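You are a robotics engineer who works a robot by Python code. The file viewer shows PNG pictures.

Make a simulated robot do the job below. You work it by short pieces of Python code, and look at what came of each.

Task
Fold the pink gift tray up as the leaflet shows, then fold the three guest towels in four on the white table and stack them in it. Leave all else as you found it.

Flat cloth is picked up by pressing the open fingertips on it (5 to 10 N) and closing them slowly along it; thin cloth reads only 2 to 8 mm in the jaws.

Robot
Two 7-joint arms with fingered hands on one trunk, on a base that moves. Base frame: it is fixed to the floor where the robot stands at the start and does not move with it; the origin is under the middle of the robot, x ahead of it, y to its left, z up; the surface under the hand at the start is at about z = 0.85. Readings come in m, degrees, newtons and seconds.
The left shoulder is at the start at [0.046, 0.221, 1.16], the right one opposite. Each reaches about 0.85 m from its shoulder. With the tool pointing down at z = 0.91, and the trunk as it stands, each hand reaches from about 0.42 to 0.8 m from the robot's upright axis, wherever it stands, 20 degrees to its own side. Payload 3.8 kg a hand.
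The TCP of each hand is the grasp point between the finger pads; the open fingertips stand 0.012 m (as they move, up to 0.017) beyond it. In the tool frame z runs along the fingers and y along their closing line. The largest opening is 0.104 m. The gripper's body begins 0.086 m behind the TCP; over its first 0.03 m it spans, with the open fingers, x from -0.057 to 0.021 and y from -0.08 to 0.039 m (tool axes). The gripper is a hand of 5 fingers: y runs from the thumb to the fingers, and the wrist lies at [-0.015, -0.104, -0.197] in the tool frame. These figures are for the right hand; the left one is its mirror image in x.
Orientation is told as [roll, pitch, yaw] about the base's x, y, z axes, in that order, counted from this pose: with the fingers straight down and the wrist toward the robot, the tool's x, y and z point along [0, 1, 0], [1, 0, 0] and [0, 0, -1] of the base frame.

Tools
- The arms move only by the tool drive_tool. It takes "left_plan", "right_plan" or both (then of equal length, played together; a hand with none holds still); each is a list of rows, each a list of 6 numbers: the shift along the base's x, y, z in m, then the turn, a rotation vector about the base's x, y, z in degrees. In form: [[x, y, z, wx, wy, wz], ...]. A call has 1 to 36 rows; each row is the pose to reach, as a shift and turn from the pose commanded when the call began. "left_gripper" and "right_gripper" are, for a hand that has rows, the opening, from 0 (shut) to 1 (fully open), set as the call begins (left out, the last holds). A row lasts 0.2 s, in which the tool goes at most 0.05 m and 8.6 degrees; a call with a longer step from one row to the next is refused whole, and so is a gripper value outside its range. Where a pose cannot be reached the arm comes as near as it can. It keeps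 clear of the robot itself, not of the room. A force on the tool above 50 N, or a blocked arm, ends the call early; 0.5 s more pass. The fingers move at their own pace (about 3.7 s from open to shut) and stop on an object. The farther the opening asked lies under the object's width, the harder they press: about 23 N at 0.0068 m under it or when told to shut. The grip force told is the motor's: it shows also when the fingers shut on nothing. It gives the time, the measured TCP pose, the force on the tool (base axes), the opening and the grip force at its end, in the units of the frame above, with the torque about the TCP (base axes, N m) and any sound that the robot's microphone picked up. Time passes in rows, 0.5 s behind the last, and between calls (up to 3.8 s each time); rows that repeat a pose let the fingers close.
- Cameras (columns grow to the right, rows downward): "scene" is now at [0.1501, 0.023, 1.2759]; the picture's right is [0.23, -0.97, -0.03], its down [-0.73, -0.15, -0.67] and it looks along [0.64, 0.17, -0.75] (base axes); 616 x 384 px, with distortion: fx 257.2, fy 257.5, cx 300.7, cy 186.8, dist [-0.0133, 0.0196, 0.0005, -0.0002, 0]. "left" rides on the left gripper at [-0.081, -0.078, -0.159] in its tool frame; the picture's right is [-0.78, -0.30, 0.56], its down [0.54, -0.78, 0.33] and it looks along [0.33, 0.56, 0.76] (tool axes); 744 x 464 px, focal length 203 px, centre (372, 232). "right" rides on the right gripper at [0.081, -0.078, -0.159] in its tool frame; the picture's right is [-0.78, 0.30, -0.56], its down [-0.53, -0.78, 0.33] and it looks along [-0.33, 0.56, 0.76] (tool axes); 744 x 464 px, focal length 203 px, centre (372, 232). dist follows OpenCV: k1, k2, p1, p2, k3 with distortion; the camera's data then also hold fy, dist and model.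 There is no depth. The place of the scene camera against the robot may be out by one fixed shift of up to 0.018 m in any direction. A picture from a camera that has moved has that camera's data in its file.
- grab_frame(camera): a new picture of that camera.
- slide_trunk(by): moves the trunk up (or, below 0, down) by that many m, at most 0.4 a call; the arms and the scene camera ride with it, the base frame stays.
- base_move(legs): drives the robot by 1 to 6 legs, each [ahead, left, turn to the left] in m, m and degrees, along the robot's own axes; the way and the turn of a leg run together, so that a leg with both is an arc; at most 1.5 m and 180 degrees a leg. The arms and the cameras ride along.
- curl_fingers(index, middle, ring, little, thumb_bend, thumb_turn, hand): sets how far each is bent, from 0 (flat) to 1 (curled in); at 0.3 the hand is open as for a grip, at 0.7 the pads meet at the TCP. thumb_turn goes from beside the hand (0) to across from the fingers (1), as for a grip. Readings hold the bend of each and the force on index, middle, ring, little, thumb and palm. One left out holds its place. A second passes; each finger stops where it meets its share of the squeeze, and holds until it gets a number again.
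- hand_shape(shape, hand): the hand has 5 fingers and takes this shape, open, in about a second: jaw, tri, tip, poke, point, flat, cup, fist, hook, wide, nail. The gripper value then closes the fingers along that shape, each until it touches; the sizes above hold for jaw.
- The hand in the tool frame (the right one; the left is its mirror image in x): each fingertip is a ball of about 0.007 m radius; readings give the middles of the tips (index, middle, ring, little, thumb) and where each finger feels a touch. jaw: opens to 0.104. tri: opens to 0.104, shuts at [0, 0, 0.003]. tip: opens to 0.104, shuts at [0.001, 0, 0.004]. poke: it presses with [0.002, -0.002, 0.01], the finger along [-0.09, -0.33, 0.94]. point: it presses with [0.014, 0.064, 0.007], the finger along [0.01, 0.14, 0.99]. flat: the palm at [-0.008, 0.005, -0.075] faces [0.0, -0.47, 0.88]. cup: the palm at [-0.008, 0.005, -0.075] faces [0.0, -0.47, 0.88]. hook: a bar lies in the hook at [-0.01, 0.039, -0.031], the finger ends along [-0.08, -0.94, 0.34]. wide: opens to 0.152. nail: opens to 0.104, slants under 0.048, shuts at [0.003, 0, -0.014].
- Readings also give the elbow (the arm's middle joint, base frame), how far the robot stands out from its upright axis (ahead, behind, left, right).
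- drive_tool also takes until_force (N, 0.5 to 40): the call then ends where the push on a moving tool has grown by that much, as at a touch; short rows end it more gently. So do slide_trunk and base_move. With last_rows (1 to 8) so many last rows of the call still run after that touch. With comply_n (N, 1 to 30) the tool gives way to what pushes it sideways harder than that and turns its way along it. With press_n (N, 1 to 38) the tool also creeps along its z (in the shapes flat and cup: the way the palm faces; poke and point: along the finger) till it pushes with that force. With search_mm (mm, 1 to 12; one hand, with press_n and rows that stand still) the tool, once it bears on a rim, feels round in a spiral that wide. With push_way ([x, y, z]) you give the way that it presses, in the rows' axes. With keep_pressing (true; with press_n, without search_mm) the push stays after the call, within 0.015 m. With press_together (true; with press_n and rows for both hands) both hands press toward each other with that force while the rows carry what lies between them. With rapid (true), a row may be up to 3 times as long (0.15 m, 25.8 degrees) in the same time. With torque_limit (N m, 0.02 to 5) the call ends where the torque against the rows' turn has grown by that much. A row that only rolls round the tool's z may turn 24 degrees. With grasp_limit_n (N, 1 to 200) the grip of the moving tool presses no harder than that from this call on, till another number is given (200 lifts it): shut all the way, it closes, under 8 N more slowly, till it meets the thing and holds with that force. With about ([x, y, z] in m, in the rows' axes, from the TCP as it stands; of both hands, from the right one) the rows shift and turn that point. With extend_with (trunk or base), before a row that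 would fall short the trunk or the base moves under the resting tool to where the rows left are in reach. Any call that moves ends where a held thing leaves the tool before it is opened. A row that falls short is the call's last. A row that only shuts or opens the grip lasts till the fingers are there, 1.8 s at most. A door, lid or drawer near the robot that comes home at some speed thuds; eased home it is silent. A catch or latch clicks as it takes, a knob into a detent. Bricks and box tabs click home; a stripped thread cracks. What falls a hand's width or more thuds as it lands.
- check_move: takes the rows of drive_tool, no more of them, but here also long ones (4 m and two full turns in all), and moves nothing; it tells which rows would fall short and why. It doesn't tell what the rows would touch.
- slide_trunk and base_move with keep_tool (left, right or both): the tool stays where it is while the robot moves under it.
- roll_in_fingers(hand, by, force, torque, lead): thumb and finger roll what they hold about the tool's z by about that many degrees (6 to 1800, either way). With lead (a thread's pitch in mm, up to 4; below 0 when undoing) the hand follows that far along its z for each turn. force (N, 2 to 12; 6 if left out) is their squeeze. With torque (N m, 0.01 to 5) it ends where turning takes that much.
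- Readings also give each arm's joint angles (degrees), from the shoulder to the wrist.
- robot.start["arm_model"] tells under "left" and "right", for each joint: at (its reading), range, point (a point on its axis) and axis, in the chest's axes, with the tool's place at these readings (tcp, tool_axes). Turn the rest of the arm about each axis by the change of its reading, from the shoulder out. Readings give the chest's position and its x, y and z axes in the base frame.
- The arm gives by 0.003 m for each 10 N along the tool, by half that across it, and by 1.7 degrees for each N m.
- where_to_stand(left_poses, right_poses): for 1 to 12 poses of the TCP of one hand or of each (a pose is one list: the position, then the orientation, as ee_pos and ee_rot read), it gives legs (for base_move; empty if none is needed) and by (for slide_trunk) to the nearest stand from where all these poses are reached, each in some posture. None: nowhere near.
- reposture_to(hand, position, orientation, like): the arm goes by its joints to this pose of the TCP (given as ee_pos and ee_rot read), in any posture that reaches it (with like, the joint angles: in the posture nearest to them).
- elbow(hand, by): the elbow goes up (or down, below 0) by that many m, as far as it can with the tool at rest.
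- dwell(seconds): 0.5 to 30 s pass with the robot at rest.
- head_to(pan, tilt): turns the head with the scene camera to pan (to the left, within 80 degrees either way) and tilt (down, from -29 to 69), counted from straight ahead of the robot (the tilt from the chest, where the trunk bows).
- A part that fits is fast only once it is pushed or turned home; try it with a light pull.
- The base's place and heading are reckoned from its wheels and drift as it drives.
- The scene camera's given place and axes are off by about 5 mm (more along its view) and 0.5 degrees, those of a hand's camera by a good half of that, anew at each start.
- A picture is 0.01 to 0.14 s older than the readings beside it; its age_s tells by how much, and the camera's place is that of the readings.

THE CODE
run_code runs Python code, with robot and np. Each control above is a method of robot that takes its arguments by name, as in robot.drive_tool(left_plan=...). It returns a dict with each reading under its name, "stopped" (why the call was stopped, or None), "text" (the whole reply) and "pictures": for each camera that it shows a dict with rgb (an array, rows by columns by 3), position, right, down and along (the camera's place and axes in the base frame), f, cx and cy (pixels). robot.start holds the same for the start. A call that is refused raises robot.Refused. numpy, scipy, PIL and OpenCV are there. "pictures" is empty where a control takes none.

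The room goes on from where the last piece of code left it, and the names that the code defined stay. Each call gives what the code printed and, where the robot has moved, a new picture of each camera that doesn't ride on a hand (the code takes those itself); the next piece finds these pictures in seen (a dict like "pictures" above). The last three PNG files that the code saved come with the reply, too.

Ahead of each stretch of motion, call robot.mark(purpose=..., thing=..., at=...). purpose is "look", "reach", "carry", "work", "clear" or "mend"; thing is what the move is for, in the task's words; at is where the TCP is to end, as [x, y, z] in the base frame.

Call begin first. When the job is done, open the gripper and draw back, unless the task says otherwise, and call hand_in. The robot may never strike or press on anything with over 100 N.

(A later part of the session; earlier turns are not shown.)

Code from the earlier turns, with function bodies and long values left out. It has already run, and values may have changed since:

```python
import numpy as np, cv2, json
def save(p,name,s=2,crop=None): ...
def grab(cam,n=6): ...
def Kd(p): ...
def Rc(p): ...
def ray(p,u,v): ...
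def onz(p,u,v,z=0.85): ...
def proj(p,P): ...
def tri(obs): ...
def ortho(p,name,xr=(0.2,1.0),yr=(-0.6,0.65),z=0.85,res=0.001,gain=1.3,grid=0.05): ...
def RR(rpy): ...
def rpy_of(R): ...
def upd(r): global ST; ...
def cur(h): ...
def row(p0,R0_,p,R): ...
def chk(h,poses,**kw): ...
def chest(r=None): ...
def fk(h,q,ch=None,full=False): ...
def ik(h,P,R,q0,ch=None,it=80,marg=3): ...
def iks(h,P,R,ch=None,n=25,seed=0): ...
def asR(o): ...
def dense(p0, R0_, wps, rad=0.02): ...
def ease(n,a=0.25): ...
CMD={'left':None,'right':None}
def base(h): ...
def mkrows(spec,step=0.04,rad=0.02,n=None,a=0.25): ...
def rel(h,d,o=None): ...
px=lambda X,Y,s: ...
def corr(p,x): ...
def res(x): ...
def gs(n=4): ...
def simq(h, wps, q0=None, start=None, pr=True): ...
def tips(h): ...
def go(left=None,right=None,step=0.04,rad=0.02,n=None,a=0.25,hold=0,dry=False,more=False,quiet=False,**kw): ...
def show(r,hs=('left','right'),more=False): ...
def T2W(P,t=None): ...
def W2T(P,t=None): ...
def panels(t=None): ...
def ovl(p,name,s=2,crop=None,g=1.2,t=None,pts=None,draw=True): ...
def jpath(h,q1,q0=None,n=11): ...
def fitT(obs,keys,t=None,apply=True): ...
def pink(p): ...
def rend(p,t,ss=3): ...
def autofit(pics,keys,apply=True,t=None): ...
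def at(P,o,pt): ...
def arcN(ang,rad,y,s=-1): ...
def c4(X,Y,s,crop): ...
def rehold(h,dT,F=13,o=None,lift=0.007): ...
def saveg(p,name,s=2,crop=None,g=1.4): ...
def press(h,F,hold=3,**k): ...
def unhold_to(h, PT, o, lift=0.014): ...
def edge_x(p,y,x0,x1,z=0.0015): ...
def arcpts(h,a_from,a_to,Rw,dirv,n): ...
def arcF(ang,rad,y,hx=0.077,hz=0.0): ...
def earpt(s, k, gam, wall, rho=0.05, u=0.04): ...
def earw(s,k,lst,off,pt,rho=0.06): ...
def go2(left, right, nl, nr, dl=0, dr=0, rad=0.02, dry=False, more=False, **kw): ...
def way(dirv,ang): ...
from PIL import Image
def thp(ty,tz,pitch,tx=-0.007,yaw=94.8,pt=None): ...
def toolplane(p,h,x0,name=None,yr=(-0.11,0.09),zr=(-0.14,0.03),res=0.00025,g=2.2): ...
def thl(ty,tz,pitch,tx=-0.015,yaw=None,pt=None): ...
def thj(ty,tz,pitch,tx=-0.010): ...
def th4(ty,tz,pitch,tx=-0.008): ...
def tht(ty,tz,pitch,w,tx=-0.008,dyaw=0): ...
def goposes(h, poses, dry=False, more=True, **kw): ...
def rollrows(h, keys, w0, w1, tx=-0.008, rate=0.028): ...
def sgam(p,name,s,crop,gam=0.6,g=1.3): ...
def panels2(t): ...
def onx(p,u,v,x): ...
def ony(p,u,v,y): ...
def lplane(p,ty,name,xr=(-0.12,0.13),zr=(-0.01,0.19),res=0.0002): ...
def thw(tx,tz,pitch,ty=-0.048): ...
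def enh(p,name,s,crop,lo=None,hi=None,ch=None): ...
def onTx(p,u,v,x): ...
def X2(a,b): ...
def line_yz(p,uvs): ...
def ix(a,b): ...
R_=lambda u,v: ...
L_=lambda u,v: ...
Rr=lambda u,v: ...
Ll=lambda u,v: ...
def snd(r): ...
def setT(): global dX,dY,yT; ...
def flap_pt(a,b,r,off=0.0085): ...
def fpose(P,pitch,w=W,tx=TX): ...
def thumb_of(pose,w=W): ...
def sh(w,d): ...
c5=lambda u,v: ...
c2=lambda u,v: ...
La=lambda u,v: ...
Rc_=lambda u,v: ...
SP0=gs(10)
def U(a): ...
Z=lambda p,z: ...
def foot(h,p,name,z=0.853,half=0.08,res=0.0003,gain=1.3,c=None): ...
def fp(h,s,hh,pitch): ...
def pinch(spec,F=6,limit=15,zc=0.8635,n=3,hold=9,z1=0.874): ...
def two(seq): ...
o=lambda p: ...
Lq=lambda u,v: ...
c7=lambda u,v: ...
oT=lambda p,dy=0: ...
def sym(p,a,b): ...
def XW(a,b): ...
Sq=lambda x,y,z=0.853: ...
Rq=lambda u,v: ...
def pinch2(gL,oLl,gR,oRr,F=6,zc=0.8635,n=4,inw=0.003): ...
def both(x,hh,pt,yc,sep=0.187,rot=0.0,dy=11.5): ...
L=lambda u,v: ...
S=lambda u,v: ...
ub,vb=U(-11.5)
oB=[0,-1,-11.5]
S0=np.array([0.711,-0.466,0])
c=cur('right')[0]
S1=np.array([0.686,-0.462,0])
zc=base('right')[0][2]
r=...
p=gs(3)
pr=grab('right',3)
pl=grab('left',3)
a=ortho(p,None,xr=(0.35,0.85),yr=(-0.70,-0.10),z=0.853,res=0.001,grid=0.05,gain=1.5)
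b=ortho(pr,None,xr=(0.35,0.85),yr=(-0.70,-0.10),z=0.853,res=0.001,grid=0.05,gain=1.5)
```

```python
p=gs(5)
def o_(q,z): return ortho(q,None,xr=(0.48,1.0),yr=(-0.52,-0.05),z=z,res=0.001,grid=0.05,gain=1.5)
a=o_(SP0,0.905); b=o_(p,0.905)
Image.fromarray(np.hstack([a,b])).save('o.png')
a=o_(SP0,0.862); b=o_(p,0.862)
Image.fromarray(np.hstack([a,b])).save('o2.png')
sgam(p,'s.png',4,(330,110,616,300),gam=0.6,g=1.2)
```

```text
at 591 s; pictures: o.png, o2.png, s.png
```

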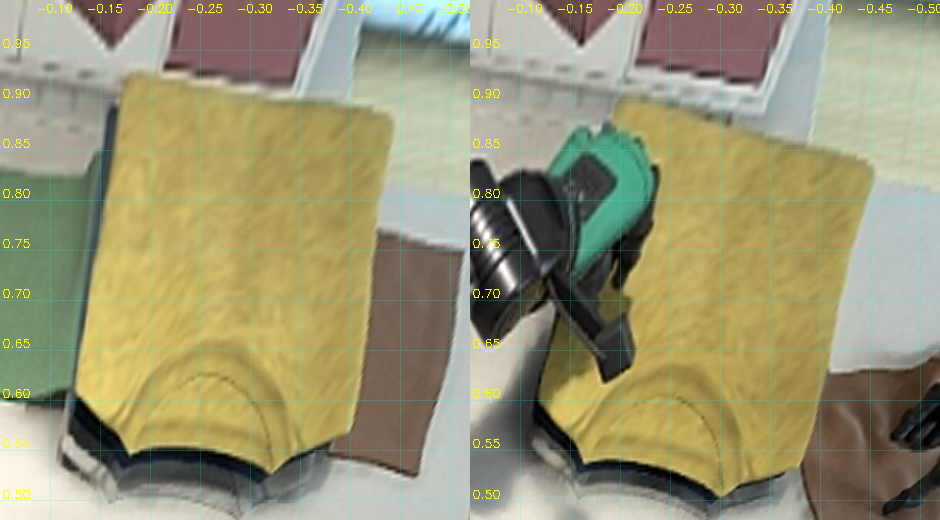

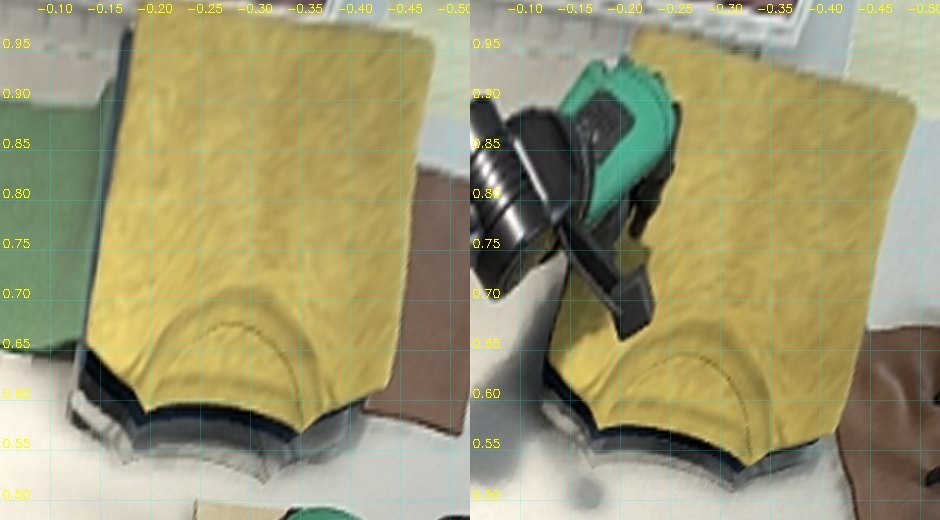

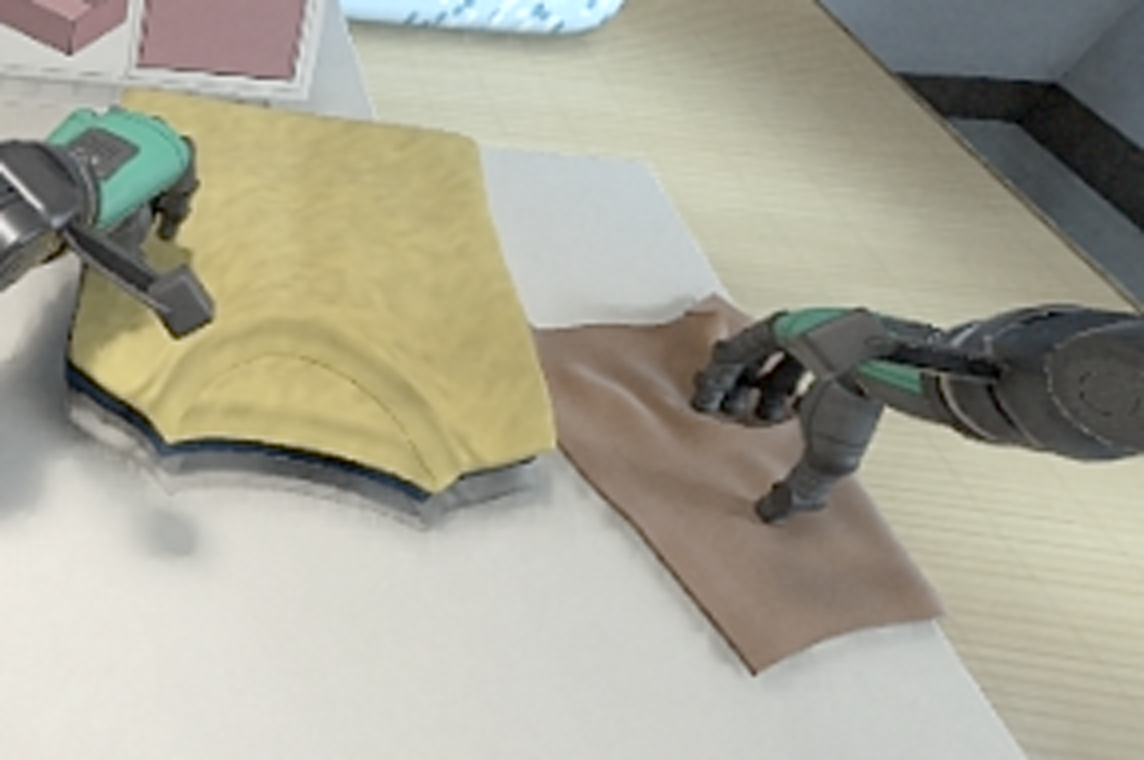

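```python
zc=base('right')[0][2]
print(zc, robot.start['arm_model']['right'][3] if isinstance(robot.start['arm_model']['right'],list) else [j['range'] for j in robot.start['arm_model']['right']['joints']] if 'joints' in robot.start['arm_model']['right'] else robot.start['arm_model']['right'])
wr=[(np.array([0.47,-0.503,zc]),[0,-1,-12]),(np.array([0.385,-0.465,zc]),[0,-1,-13]),(np.array([0.368,-0.40,zc]),[0,-1,-14]),(np.array([0.372,-0.345,zc]),[0,-1,-14])]
go(right=wr,step=0.022,rad=0.04,dry=True)
simq('right',wr)
for yw in (-50,-70,-90):
    o=[0,-1,yw]
    print(yw); simq('left',[(np.array([0.60,-0.18,0.99]),[0,-20,-45]),(np.array([0.385,-0.22,0.93]),o),(np.array([0.385,-0.25,0.864]),o),(np.array([0.39,-0.05,0.864]),o),(np.array([0.41,0.10,0.864]),o),(np.array([0.5,0.13,0.864]),o),(np.array([0.66,0.13,0.864]),o)])
```

```text
0.8616803213023881 {'at': [96.43, 26.4, -70.66, 111.73, -121.39, 102.01, -103.57], 'range': [[-66.0, 170.0], [-23.0, 147.0], [-147.0, 147.0], [2.0, 144.0], [-164.0, 164.0], [-115.0, 115.0], [-172.0, 172.0]], 'point': [[0.0397, -0.1522, 0.0002], [0.0397, -0.2212, 0.0002], [0.1177, -0.2602, 0.009], [0.3109, -0.326, 0.0407], [0.3419, -0.2293, 0.0803], [0.3471, -0.0175, 0.15], [0.3855, -0.0176, 0.1106]], 'axis': [[0.0, -1.0, -0.0001], [0.1123, 0.0001, -0.9937], [0.8901, -0.4446, 0.1005], [-0.2522, -0.2967, 0.9211], [0.0231, 0.9497, 0.3123], [-0.6945, 0.24, -0.6783], [0.6986, -0.0008, -0.7155]], 'slides': [False, False, False, False, False, False, False], 'tcp': [0.4759, -0.0025, -0.0323], 'tool_axes': [[0.0044, 1.0, 0.0032], [0.9919, -0.0048, 0.1273], [0.1273, 0.0026, -0.9919]]}
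17 rows; every row is in reach
right fingertips at the last pose, as now bent (base frame): [[0.411, -0.348, 0.855], [0.409, -0.365, 0.855], [0.4, -0.379, 0.859], [0.396, -0.392, 0.869], [0.332, -0.337, 0.855]]
[ 0.47  -0.503  0.862] [ -0.  -1. -12.] q [ 21.  94. -56. 101.  46. -22.  55.] elb [ 0.1  -0.51  1.26] err 0.0
[ 0.385 -0.465  0.862] [ -0.  -1. -13.] q [ 27. 106. -73. 120.  10. -23.  95.] elb [ 0.07 -0.51  1.31] err 0.0
[ 0.368 -0.4    0.862] [  0.  -1. -14.] q [ 29. 104. -76. 130.   5. -36. 100.] elb [ 0.07 -0.51  1.3 ] err 0.0
[ 0.372 -0.345  0.862] [  0.  -1. -14.] q [ 29.  97. -75. 135.   6. -47.  98.] elb [ 0.09 -0.51  1.27] err 0.0
-50
[ 0.6  -0.18  0.99] [  0. -20. -45.] q [ 55.   6. -64.  82.  29. -48.  24.] elb [0.33 0.23 1.09] err 0.0
[ 0.385 -0.22   0.93 ] [  0.  -1. -50.] q [ 47.  -0. -76. 100.  22. -76.  37.] elb [0.29 0.19 1.05] err 0.0
[ 0.385 -0.25   0.864] [  0.  -1. -50.] q [ 43.  -5. -81.  87.  18. -66.  38.] elb [0.28 0.17 1.04] err 0.0
[ 0.39  -0.05   0.864] [  0.  -1. -50.] q [ 40.  34. -77. 120.  25. -61.  33.] elb [0.25 0.36 1.06] err 0.0
[0.41  0.1   0.864] [  0.  -1. -50.] q [ 41.  63. -73. 126.  41. -43.  20.] elb [0.19 0.47 1.14] err 0.0
[0.5   0.13  0.864] [  0.  -1. -50.] q [ 49.  58. -73. 109.  61. -40.   2.] elb [0.22 0.45 1.14] err 0.0
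[0.66  0.13  0.864] [  0.  -1. -50.] q [ 61.  33. -70.  65.  83. -45. -29.] elb [0.31 0.36 1.13] err 0.0
-70
[ 0.6  -0.18  0.99] [  0. -20. -45.] q [ 55.   6. -64.  82.  29. -48.  24.] elb [0.33 0.23 1.09] err 0.0
[ 0.385 -0.22   0.93 ] [  0.  -1. -70.] q [ 53.   3. -77.  97.  40. -66.  16.] elb [0.31 0.21 1.07] err 0.0
[ 0.385 -0.25   0.864] [  0.  -1. -70.] q [ 49.  -2. -82.  84.  36. -57.  15.] elb [0.3  0.18 1.06] err 0.0
[ 0.39  -0.05   0.864] [  0.  -1. -70.] q [ 46.  36. -78. 115.  45. -52.   7.] elb [0.26 0.37 1.08] err 0.0
[0.41  0.1   0.864] [  0.  -1. -70.] q [ 47.  62. -76. 120.  69. -40. -16.] elb [0.2  0.47 1.15] err 0.0
[0.5   0.13  0.864] [  0.  -1. -70.] q [ 53.  55. -74. 101.  86. -44. -35.] elb [0.24 0.44 1.14] err 0.0
[0.66  0.13  0.864] [  0.  -1. -70.] q [ 63.  26. -68.  50.  99. -57. -62.] elb [0.33 0.33 1.13] err 0.0
-90
[ 0.6  -0.18  0.99] [  0. -20. -45.] q [ 55.   6. -64.  82.  29. -48.  24.] elb [0.33 0.23 1.09] err 0.0
[ 0.385 -0.22   0.93 ] [  0.  -1. -90.] q [ 58.   3. -78.  91.  61. -61.  -9.] elb [0.33 0.21 1.1 ] err 0.0
[ 0.385 -0.25   0.864] [  0.  -1. -90.] q [ 54.  -3. -82.  78.  59. -53. -15.] elb [0.31 0.17 1.08] err 0.0
[ 0.39  -0.05   0.864] [  0.  -1. -90.] q [ 51.  34. -79. 109.  68. -52. -23.] elb [0.28 0.36 1.09] err 0.0
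[0.41  0.1   0.864] [  0.  -1. -90.] q [ 48.  58. -74. 113.  88. -50. -48.] elb [0.22 0.45 1.14] err 0.0
[0.5   0.13  0.864] [  0.  -1. -90.] q [ 53.  50. -70.  92.  99. -58. -62.] elb [0.25 0.43 1.13] err 0.0
[0.66  0.13  0.864] [  0.  -1. -90.] q [ 72.   7. -66.  11. 105. -75. -98.] elb [0.36 0.23 1.16] err 0.0
at 591 s; pictures: scene
```

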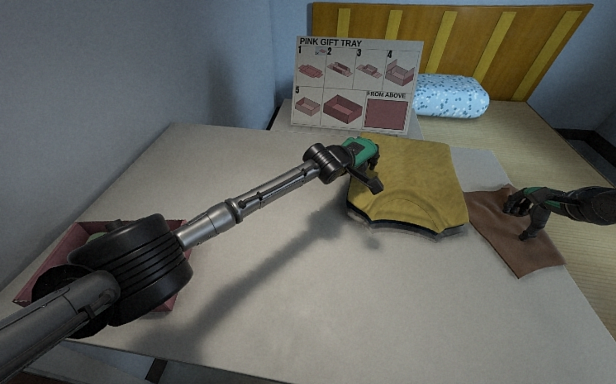

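```python
wr2=wr[:3]+[(np.array([0.372,-0.25,zc]),[0,-1,-16]),(np.array([0.380,-0.08,zc]),[0,-1,-18]),(np.array([0.41,0.05,zc]),[0,-1,-19]),(np.array([0.50,0.085,zc]),[0,-1,-19]),(np.array([0.65,0.075,zc]),[0,-1,-19])]
go(right=wr2,n=36,rad=0.04,dry=True)
simq('right',wr2)
```

```text
36 rows; right hand would fall short: row 27, 28, 29, 30, 31, 32, 33, 34, 35, 36 (row 27: the arm would meet the other arm; short by 0.006 m and 0.0 degrees; the last pose is in reach with the trunk moved by -0.05 m; with extend_with the robot looks for a place from which the rows are in reach)
right fingertips at the last pose, as now bent (base frame): [[0.689, 0.069, 0.855], [0.685, 0.052, 0.855], [0.675, 0.039, 0.859], [0.669, 0.026, 0.869], [0.611, 0.086, 0.855]]
[ 0.47  -0.503  0.862] [ -0.  -1. -12.] q [ 21.  94. -56. 101.  46. -22.  55.] elb [ 0.1  -0.51  1.26] err 0.0
[ 0.385 -0.465  0.862] [ -0.  -1. -13.] q [ 27. 106. -73. 120.  10. -23.  95.] elb [ 0.07 -0.51  1.31] err 0.0
[ 0.368 -0.4    0.862] [  0.  -1. -14.] q [ 29. 104. -76. 130.   5. -36. 100.] elb [ 0.07 -0.51  1.3 ] err 0.0
[ 0.372 -0.25   0.862] [  0.  -1. -16.] q [ 30.  80. -74. 140.   5. -70.  97.] elb [ 0.13 -0.5   1.19] err 0.0
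[ 0.38  -0.08   0.862] [ -0.  -1. -18.] q [  33.   40.  -78.  130.   -0. -101.   95.] elb [ 0.21 -0.38  1.05] err 0.0
[0.41  0.05  0.862] [  0.  -1. -19.] q [  38.   12.  -79.  107.   -1. -107.   94.] elb [ 0.26 -0.25  1.02] err 0.0
[0.5   0.085 0.862] [  0.  -1. -19.] q [ 45.   2. -74.  87.   3. -97.  89.] elb [ 0.29 -0.21  1.04] err 0.0
[0.65  0.075 0.862] [  0.  -1. -19.] q [ 58. -10. -67.  47.  10. -74.  77.] elb [ 0.32 -0.14  1.11] err 0.0
at 591 s; pictures: scene
```

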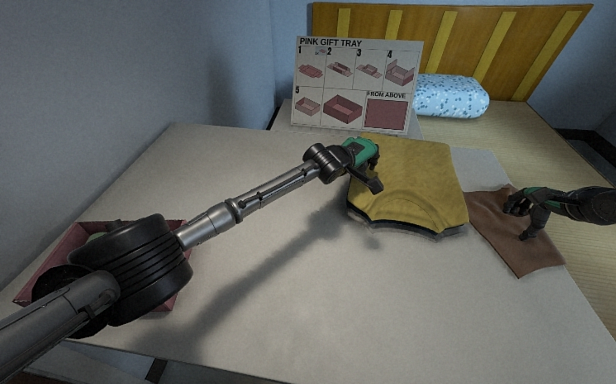

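```python
robot.mark(purpose="clear",thing="shirt pile",at=[0.64,0.33,0.96])
CMD['left']=None
wl=[(np.array([0.678,-0.175,0.975]),[0,-27,-42]),(np.array([0.65,0.05,1.0]),[0,-16,-30]),(np.array([0.64,0.33,0.96]),[0,-4,-13])]
r=go(left=wl,step=0.03,rad=0.04,left_gripper=0.47,more=True)
show(r,('right',))
robot.mark(purpose="carry",thing="brown guest towel: slide it to the free part of the table",at=[0.65,0.075,0.864])
zc=base('right')[0][2]
wr=[(np.array([0.47,-0.503,zc]),[0,-1,-12]),(np.array([0.385,-0.465,zc]),[0,-1,-13]),(np.array([0.368,-0.40,zc]),[0,-1,-14]),(np.array([0.370,-0.36,zc]),[0,-1,-14])]
r=go(right=wr,step=0.02,rad=0.04,press_n=4.5,more=True)
p=gs(3); pr=grab('right',3)
Image.fromarray(pr['rgb']).save('h.png')
a=ortho(p,None,xr=(0.15,0.65),yr=(-0.65,-0.05),z=0.853,res=0.001,grid=0.05,gain=1.5)
b=ortho(pr,None,xr=(0.15,0.65),yr=(-0.65,-0.05),z=0.853,res=0.001,grid=0.05,gain=1.5)
Image.fromarray(np.hstack([a,b])).save('o.png')
```

```text
t 596.1 stopped: 
  left pos [0.6408, 0.3295, 0.9562] rot [0.3, -3.8, -13.4] F [0.1, -0.1, -0.1] T [0.05, 0.01, 0.02] w 0.0489 g 0.1 ff [0.1, 0.0, 0.0, 0.1, 0.1, 0.0]
    q [47.2, 60.4, -48.2, 89.7, 62.4, -50.0, 10.5] elb [0.215, 0.464, 1.1551] tips [[-0.0059, 0.0311, 0.0034], [0.0102, 0.032, 0.0043], [0.026, 0.0326, 0.0012], [0.0429, 0.0343, -0.0118], [-0.0001, -0.0318, 0.0029]] bend [0.51, 0.51, 0.51, 0.51, 0.5, 1.0]
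t 596.1 stopped: 
  right pos [0.561, -0.5259, 0.864] rot [-0.2, -1.3, -11.3] F [-0.2, -1.5, 8.2] T [-0.04, 0.18, 0.04] w 0.0619 g 0.7 ff [0.1, 0.1, 0.0, 0.0, 0.1, 0.1]
t 600.2 stopped: 
  right pos [0.3699, -0.3602, 0.864] rot [-0.2, -1.3, -13.9] F [-0.7, -1.6, 4.7] T [-0.06, -0.05, -0.02] w 0.0434 g 0.4 ff [0.1, 0.0, 0.0, 0.1, 0.0, 0.0]
    q [29.7, 99.7, -76.3, 134.9, 5.2, -44.1, 98.8] elb [0.0799, -0.5141, 1.279] tips [[0.0054, 0.0284, 0.0035], [-0.0106, 0.0278, 0.0025], [-0.0275, 0.0229, 0.0003], [-0.0434, 0.0251, -0.0124], [-0.0008, -0.03, 0.0024]] bend [0.54, 0.54, 0.59, 0.59, 0.51, 1.0]
at 600 s; pictures: scene, h.png, o.png
```

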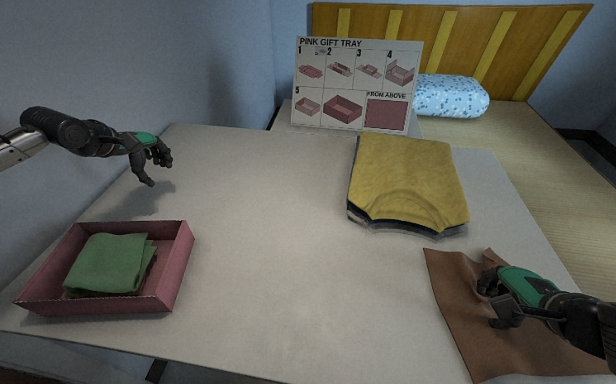

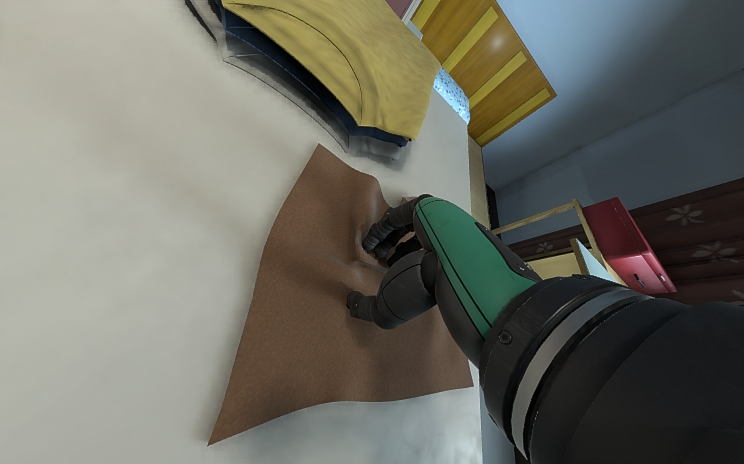

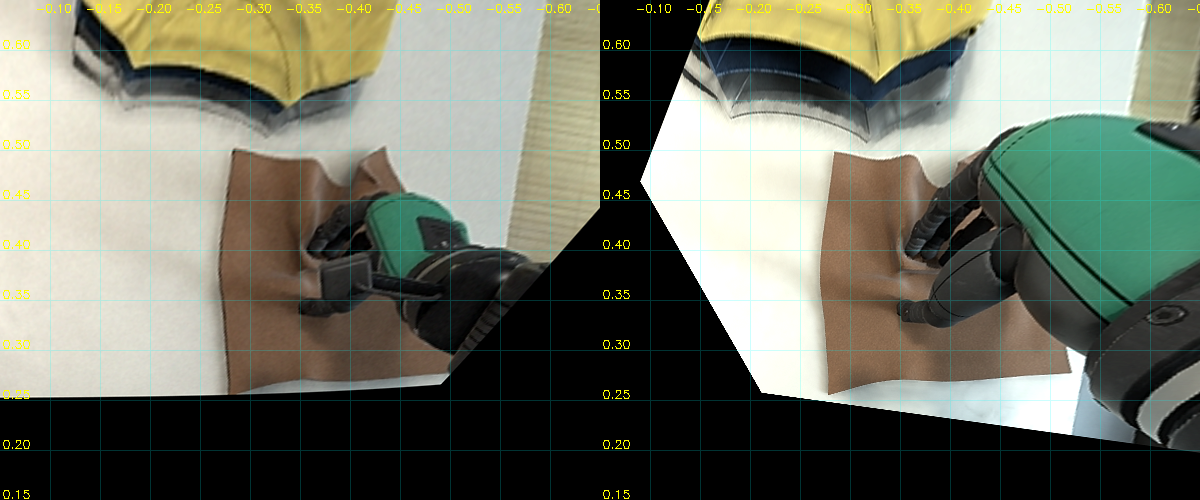

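```python
print(cur('right')[0], cur('left')[0], base('right')[0])
p=gs(5); pr=grab('right',5); pl=grab('left',5)
sgam(p,'s.png',5,(400,220,616,384),gam=0.6,g=1.2)
sgam(pr,'r.png',3,(190,120,520,460),gam=0.6,g=1.2)
Image.fromarray(pl['rgb']).save('l.png')
```

```text
[ 0.3699 -0.3602  0.864 ] [0.6413 0.3292 0.9562] [ 0.36998073 -0.35999196  0.86258967]
at 600 s; pictures: s.png, r.png, l.png
```

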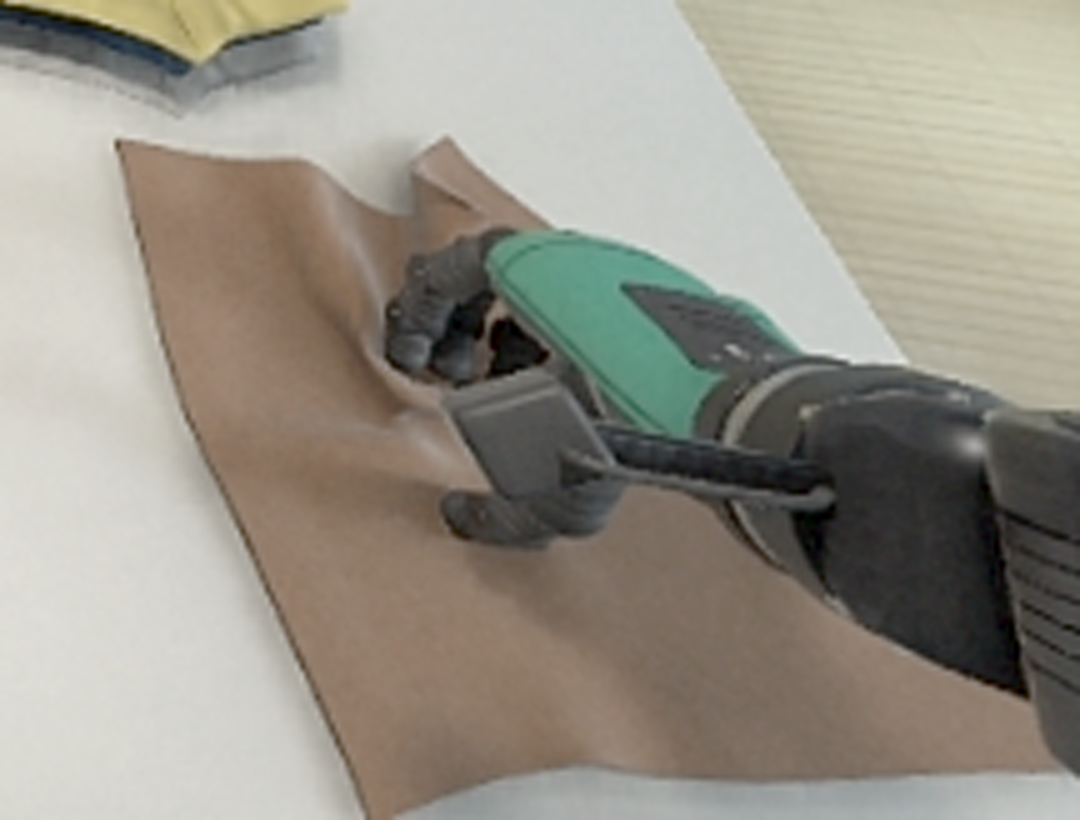

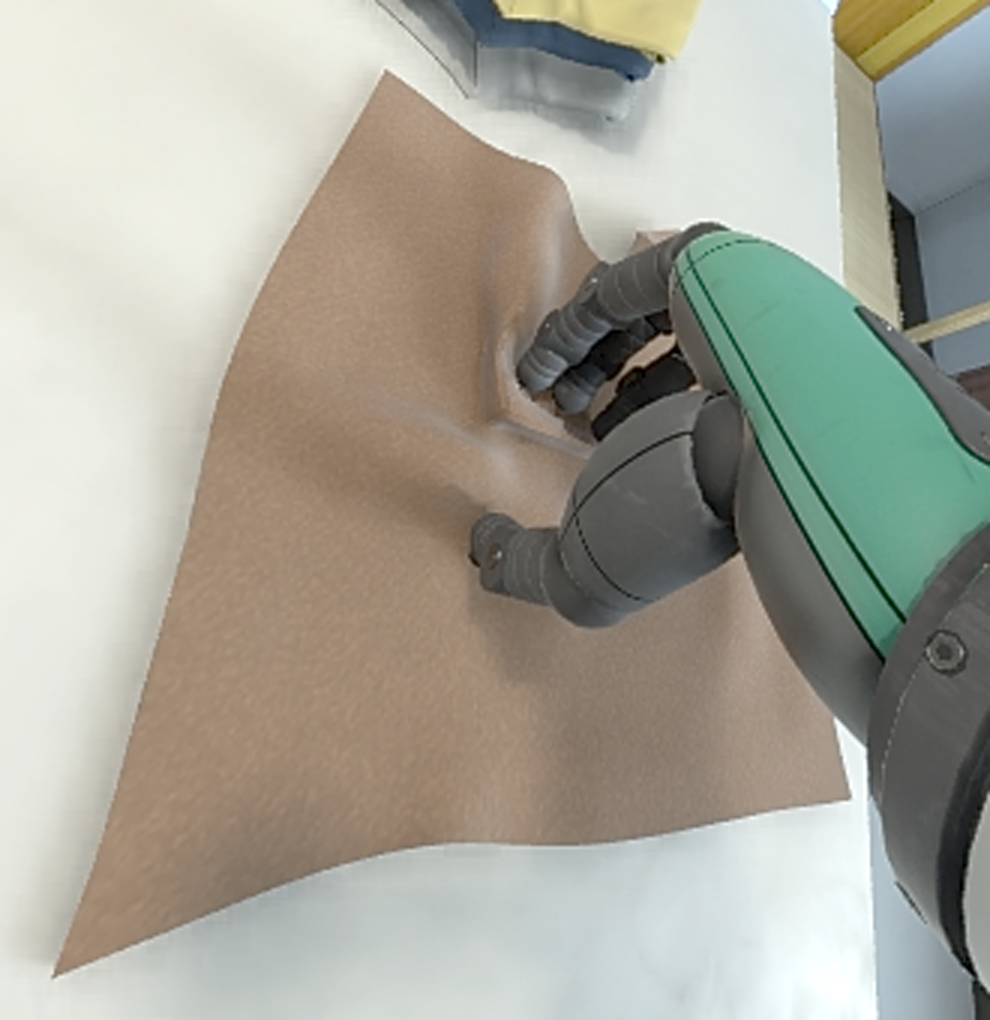

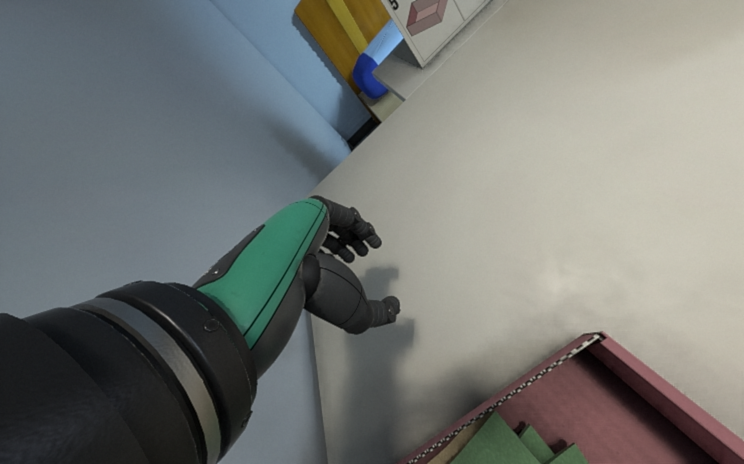

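```python
zc=base('right')[0][2]
wr=[(np.array([0.364,-0.30,zc]),[0,-1,-14]),(np.array([0.368,-0.20,zc]),[0,-1,-15]),(np.array([0.380,-0.09,zc]),[0,-1,-15]),(np.array([0.392,-0.03,zc]),[0,-1,-15])]
x=go(right=wr,step=0.022,rad=0.04,dry=True)
if 'every row is in reach' in x['text']:
    r=go(right=wr,step=0.022,rad=0.04,press_n=4,right_gripper=0.68,more=True)
    p=gs(3); pr=grab('right',3)
    Image.fromarray(pr['rgb']).save('h.png')
    a=ortho(p,None,xr=(0.15,0.65),yr=(-0.35,0.25),z=0.853,res=0.001,grid=0.05,gain=1.5)
    b=ortho(pr,None,xr=(0.15,0.65),yr=(-0.35,0.25),z=0.853,res=0.001,grid=0.05,gain=1.5)
    Image.fromarray(np.hstack([a,b])).save('o.png')
```

```text
18 rows; every row is in reach
right fingertips at the last pose, as now bent (base frame): [[0.42, -0.031, 0.859], [0.416, -0.047, 0.86], [0.407, -0.062, 0.863], [0.404, -0.077, 0.875], [0.362, -0.022, 0.86]]
t 604.3 stopped: 
  right pos [0.3916, -0.0295, 0.8625] rot [-0.1, -1.1, -15.0] F [-0.5, -0.8, 3.2] T [-0.05, -0.04, -0.02] w 0.0348 g 0.7 ff [0.0, 0.0, 0.0, 0.1, 0.0, 0.0]
    q [32.4, 29.0, -76.9, 123.2, -2.7, -102.3, 90.0] elb [0.2238, -0.338, 1.0271] tips [[0.0057, 0.0228, 0.0045], [-0.0112, 0.0254, 0.0035], [-0.0277, 0.0188, 0.0003], [-0.0416, 0.0214, -0.0124], [-0.0008, -0.0248, 0.0033]] bend [0.58, 0.57, 0.61, 0.61, 0.57, 1.0]
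at 604 s; pictures: scene, h.png, o.png
```

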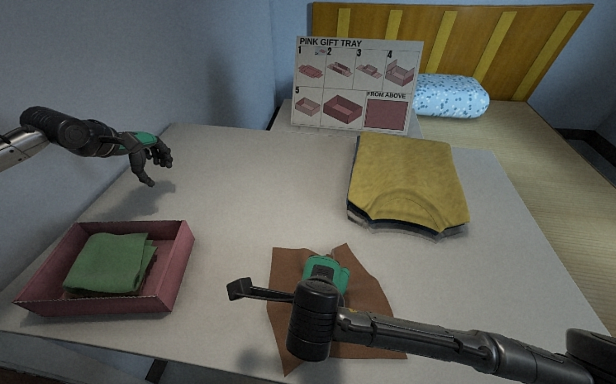

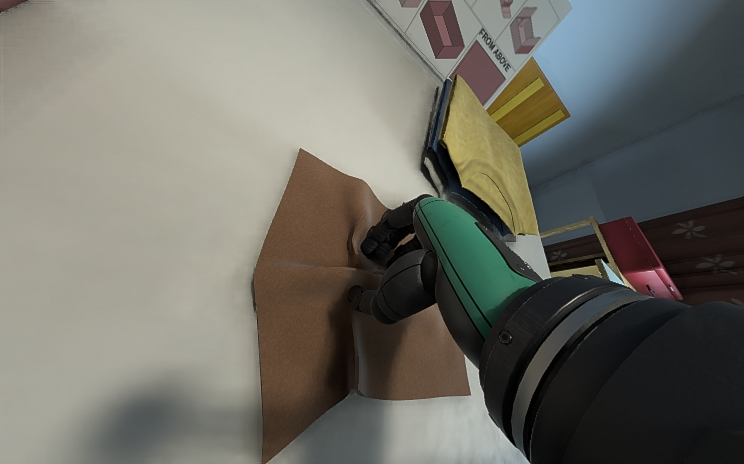

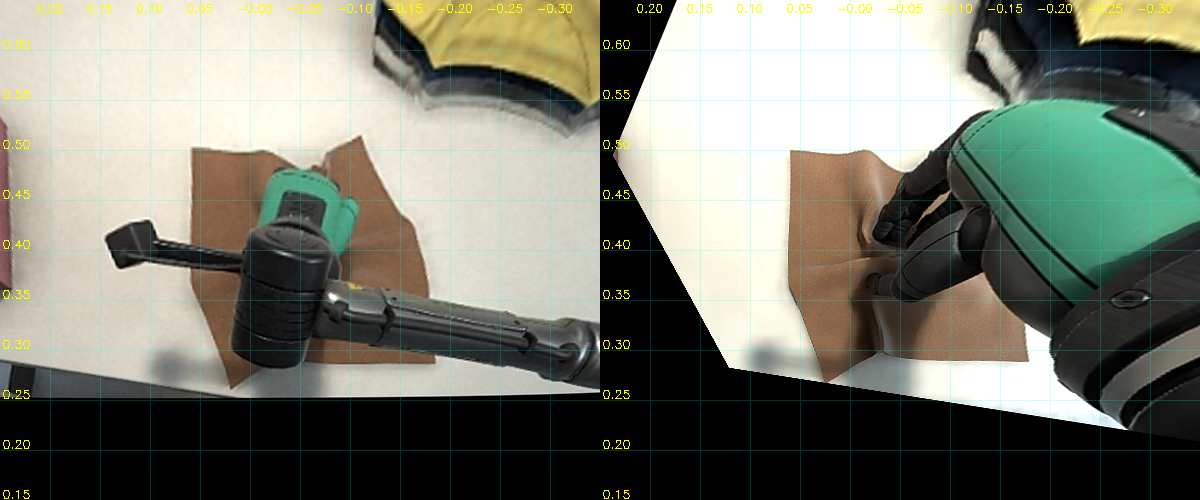

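```python
print(r['text'][:3500])
sgam(p,'s.png',5,(240,220,440,384),gam=0.6,g=1.2)
sgam(pr,'r.png',3,(190,120,520,464),gam=0.6,g=1.2)
```

```text
t: 604.3
left_ee_pos: [0.6414, 0.3292, 0.9562]
left_ee_rot: [0.3, -3.8, -13.4]
left_contact_force: [0.1, -0.1, -0.1]
left_torque: [0.05, 0.0, 0.02]
left_gripper_width: 0.0489
left_grasp_force: 0.1
left_shape: jaw
left_bend: [0.51, 0.51, 0.51, 0.51, 0.5, 1.0]
left_finger forces: [0.1, 0.1, 0.1, 0.0, 0.1, 0.1]
left_fingertips: [[-0.0059, 0.0311, 0.0034], [0.0102, 0.032, 0.0043], [0.026, 0.0326, 0.0012], [0.0429, 0.0343, -0.0118], [-0.0001, -0.0318, 0.0029]]
left_joint angles: [47.2, 60.4, -48.2, 89.6, 62.4, -50.0, 10.4]
left_elbow: [0.215, 0.464, 1.1551]
right_ee_pos: [0.3916, -0.0295, 0.8625]
right_ee_rot: [-0.1, -1.1, -15.0]
right_contact_force: [-0.5, -0.8, 3.2]
right_torque: [-0.05, -0.04, -0.02]
right_gripper_width: 0.0348
right_grasp_force: 0.7
right_shape: jaw
right_bend: [0.58, 0.57, 0.61, 0.61, 0.57, 1.0]
right_finger forces: [0.0, 0.0, 0.0, 0.1, 0.0, 0.0]
right_fingertips: [[0.0057, 0.0228, 0.0045], [-0.0112, 0.0254, 0.0035], [-0.0277, 0.0188, 0.0003], [-0.0416, 0.0214, -0.0124], [-0.0008, -0.0248, 0.0033]]
right_joint angles: [32.4, 29.0, -76.9, 123.2, -2.7, -102.3, 90.0]
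right_elbow: [0.2238, -0.338, 1.0271]
right joints allow a turn about the tool's z of: [20.0, -280.0]
trunk travel left (down, up): [-0.329, 0.127]
robot x, y, heading: [0.062, -0.0005, -0.1]
stands out: [0.65, 0.36, 0.54, 0.4]
chest position: [0.0451, 0.0002, 1.2585]
chest axes: [[0.999, -0.0026, -0.0438], [0.0026, 1.0, 0.0], [0.0438, -0.0001, 0.999]]
head pan, tilt: [0.0, 42.0]
at 604 s; pictures: s.png, r.png
```

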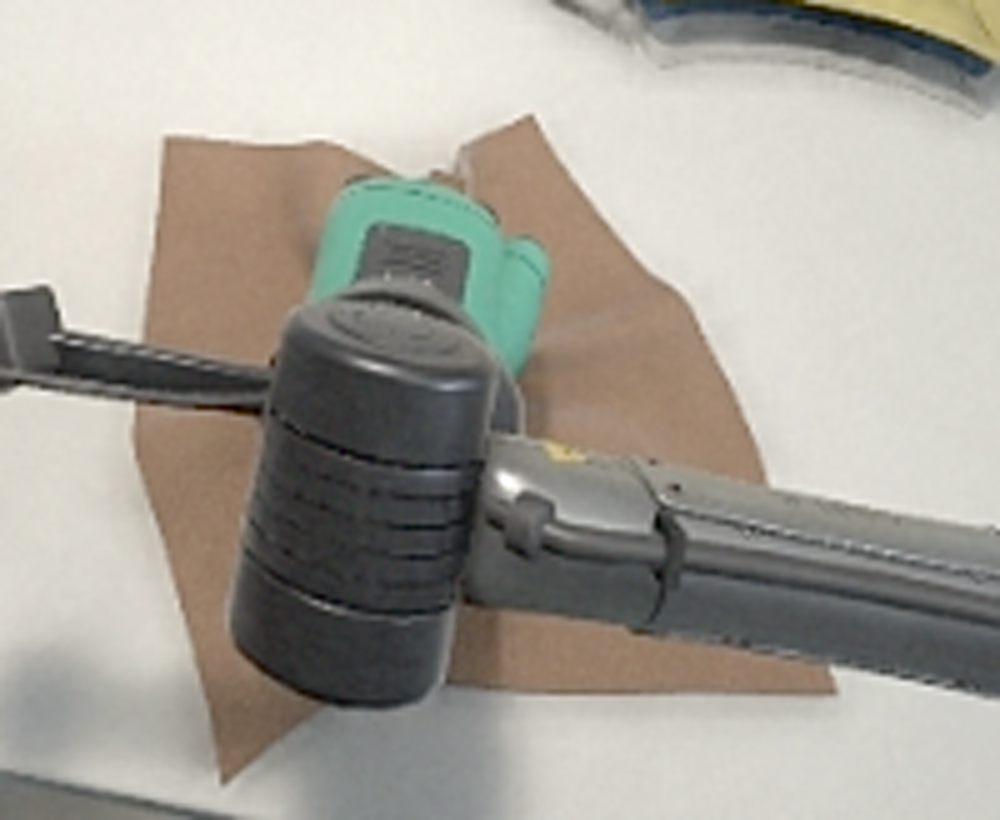

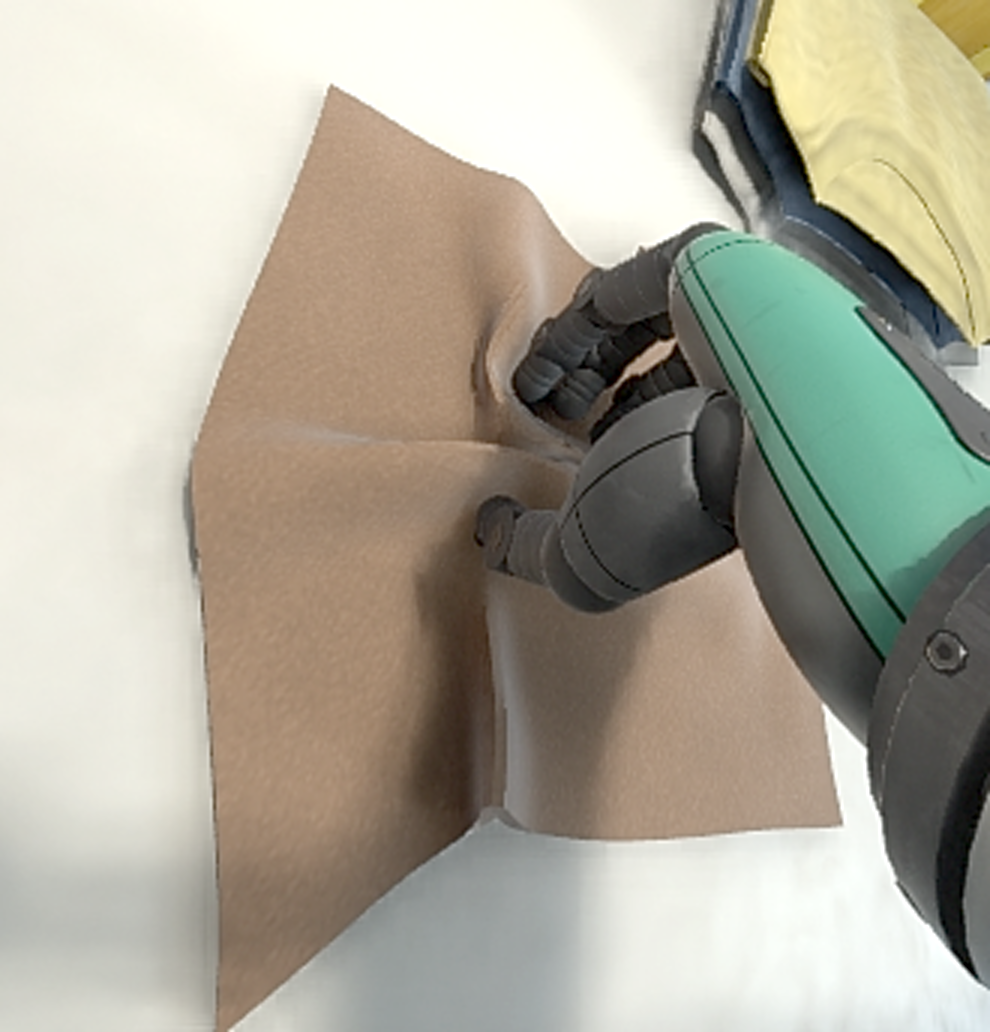

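```python
zc=base('right')[0][2]
wr=[(np.array([0.415,0.04,zc]),[0,-1,-15]),(np.array([0.50,0.085,zc]),[0,-1,-15]),(np.array([0.66,0.082,zc]),[0,-1,-15])]
x=go(right=wr,step=0.02,rad=0.05,dry=True)
if 'every row is in reach' in x['text']:
    r=go(right=wr,step=0.02,rad=0.05,press_n=3.5,right_gripper=0.84,more=True)
    p=gs(3); pr=grab('right',3); pl=grab('left',3)
    Image.fromarray(np.vstack([pr['rgb'],pl['rgb']])).save('h.png')
    a=ortho(p,None,xr=(0.45,0.9),yr=(-0.2,0.3),z=0.853,res=0.001,grid=0.05,gain=1.5)
    b=ortho(pr,None,xr=(0.45,0.9),yr=(-0.2,0.3),z=0.853,res=0.001,grid=0.05,gain=1.5)
    Image.fromarray(np.hstack([a,b])).save('o.png')
```

```text
20 rows; every row is in reach
right fingertips at the last pose, as now bent (base frame): [[0.684, 0.083, 0.858], [0.681, 0.066, 0.859], [0.671, 0.051, 0.861], [0.669, 0.037, 0.873], [0.635, 0.088, 0.858]]
t 608.6 stopped: 
  right pos [0.6591, 0.0832, 0.8619] rot [-0.1, -0.9, -15.0] F [-1.5, 0.2, 2.7] T [-0.05, 0.02, -0.03] w 0.0679 g 0.5 ff [0.0, 0.0, 0.1, 0.0, 0.1, 0.0]
    q [56.9, -12.7, -61.5, 42.6, 5.3, -70.1, 70.8] elb [0.32, -0.132, 1.1062] tips [[0.0057, 0.041, 0.0049], [-0.0103, 0.0433, 0.0041], [-0.0289, 0.0364, 0.0004], [-0.0418, 0.0379, -0.0121], [-0.0008, -0.041, 0.003]] bend [0.45, 0.42, 0.48, 0.48, 0.44, 1.0]
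at 609 s; pictures: scene, h.png, o.png
```

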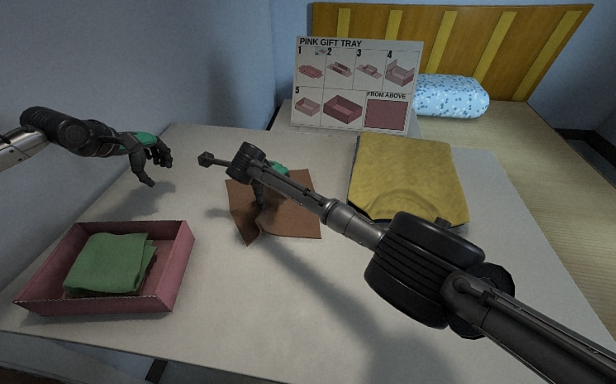

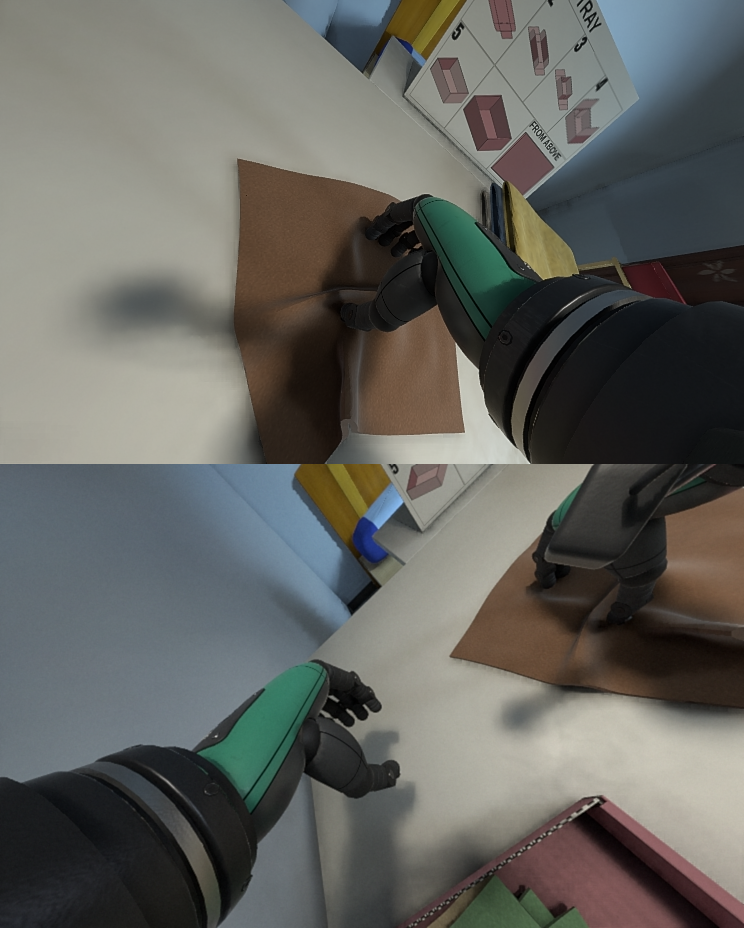

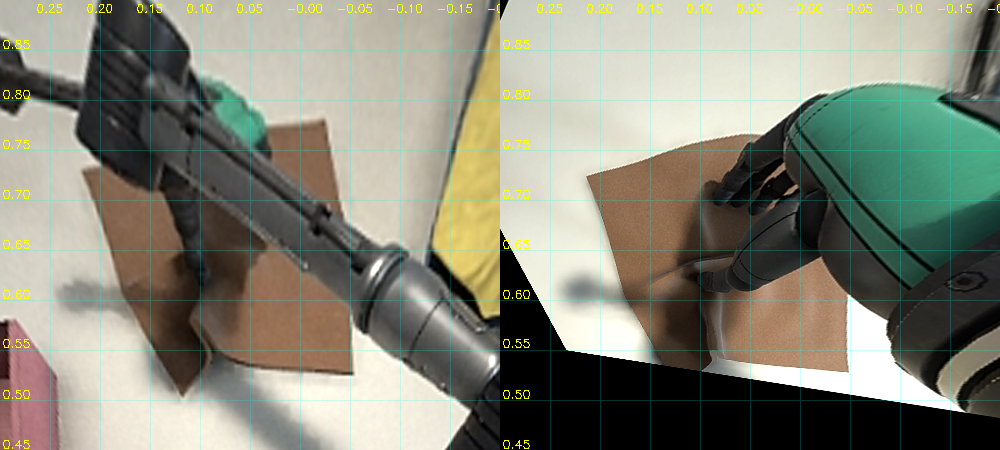

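```python
robot.mark(purpose="reach",thing="brown guest towel: right edge",at=[0.65,-0.02,0.864])
c=cur('right')[0]
wr=[(Z(c+[-0.002,-0.003,0],0.905),[0,-1,-13]),(np.array([0.645,0.02,0.93]),[0,-1,3]),(np.array([0.635,-0.025,0.915]),[0,-1,17])]
r=go(right=wr,n=9,rad=0.02,more=True)
p=gs(3); pr=grab('right',3); pl=grab('left',3)
Image.fromarray(np.vstack([pr['rgb'],pl['rgb']])).save('h.png')
a=ortho(p,None,xr=(0.45,0.85),yr=(-0.12,0.28),z=0.853,res=0.0007,grid=0.05,gain=1.5)
b=ortho(pr,None,xr=(0.45,0.85),yr=(-0.12,0.28),z=0.853,res=0.0007,grid=0.05,gain=1.5)
Image.fromarray(np.hstack([a,b])).save('o.png')
```

```text
t 610.8 stopped: 
  right pos [0.6343, -0.0237, 0.9149] rot [-0.2, -1.4, 17.2] F [-0.3, 0.4, -0.1] T [-0.05, -0.04, -0.04] w 0.0879 g 0.0 ff [0.0, 0.1, 0.0, 0.0, 0.0, 0.0]
    q [57.3, 24.4, -66.9, 85.3, 33.5, -62.9, 41.2] elb [0.3169, -0.3181, 1.1069] tips [[0.0058, 0.0502, 0.0045], [-0.0107, 0.051, 0.0039], [-0.0279, 0.0518, 0.0006], [-0.0431, 0.0505, -0.016], [0.0005, -0.0518, 0.0036]] bend [0.37, 0.36, 0.36, 0.37, 0.36, 0.98]
at 611 s; pictures: scene, h.png, o.png
```

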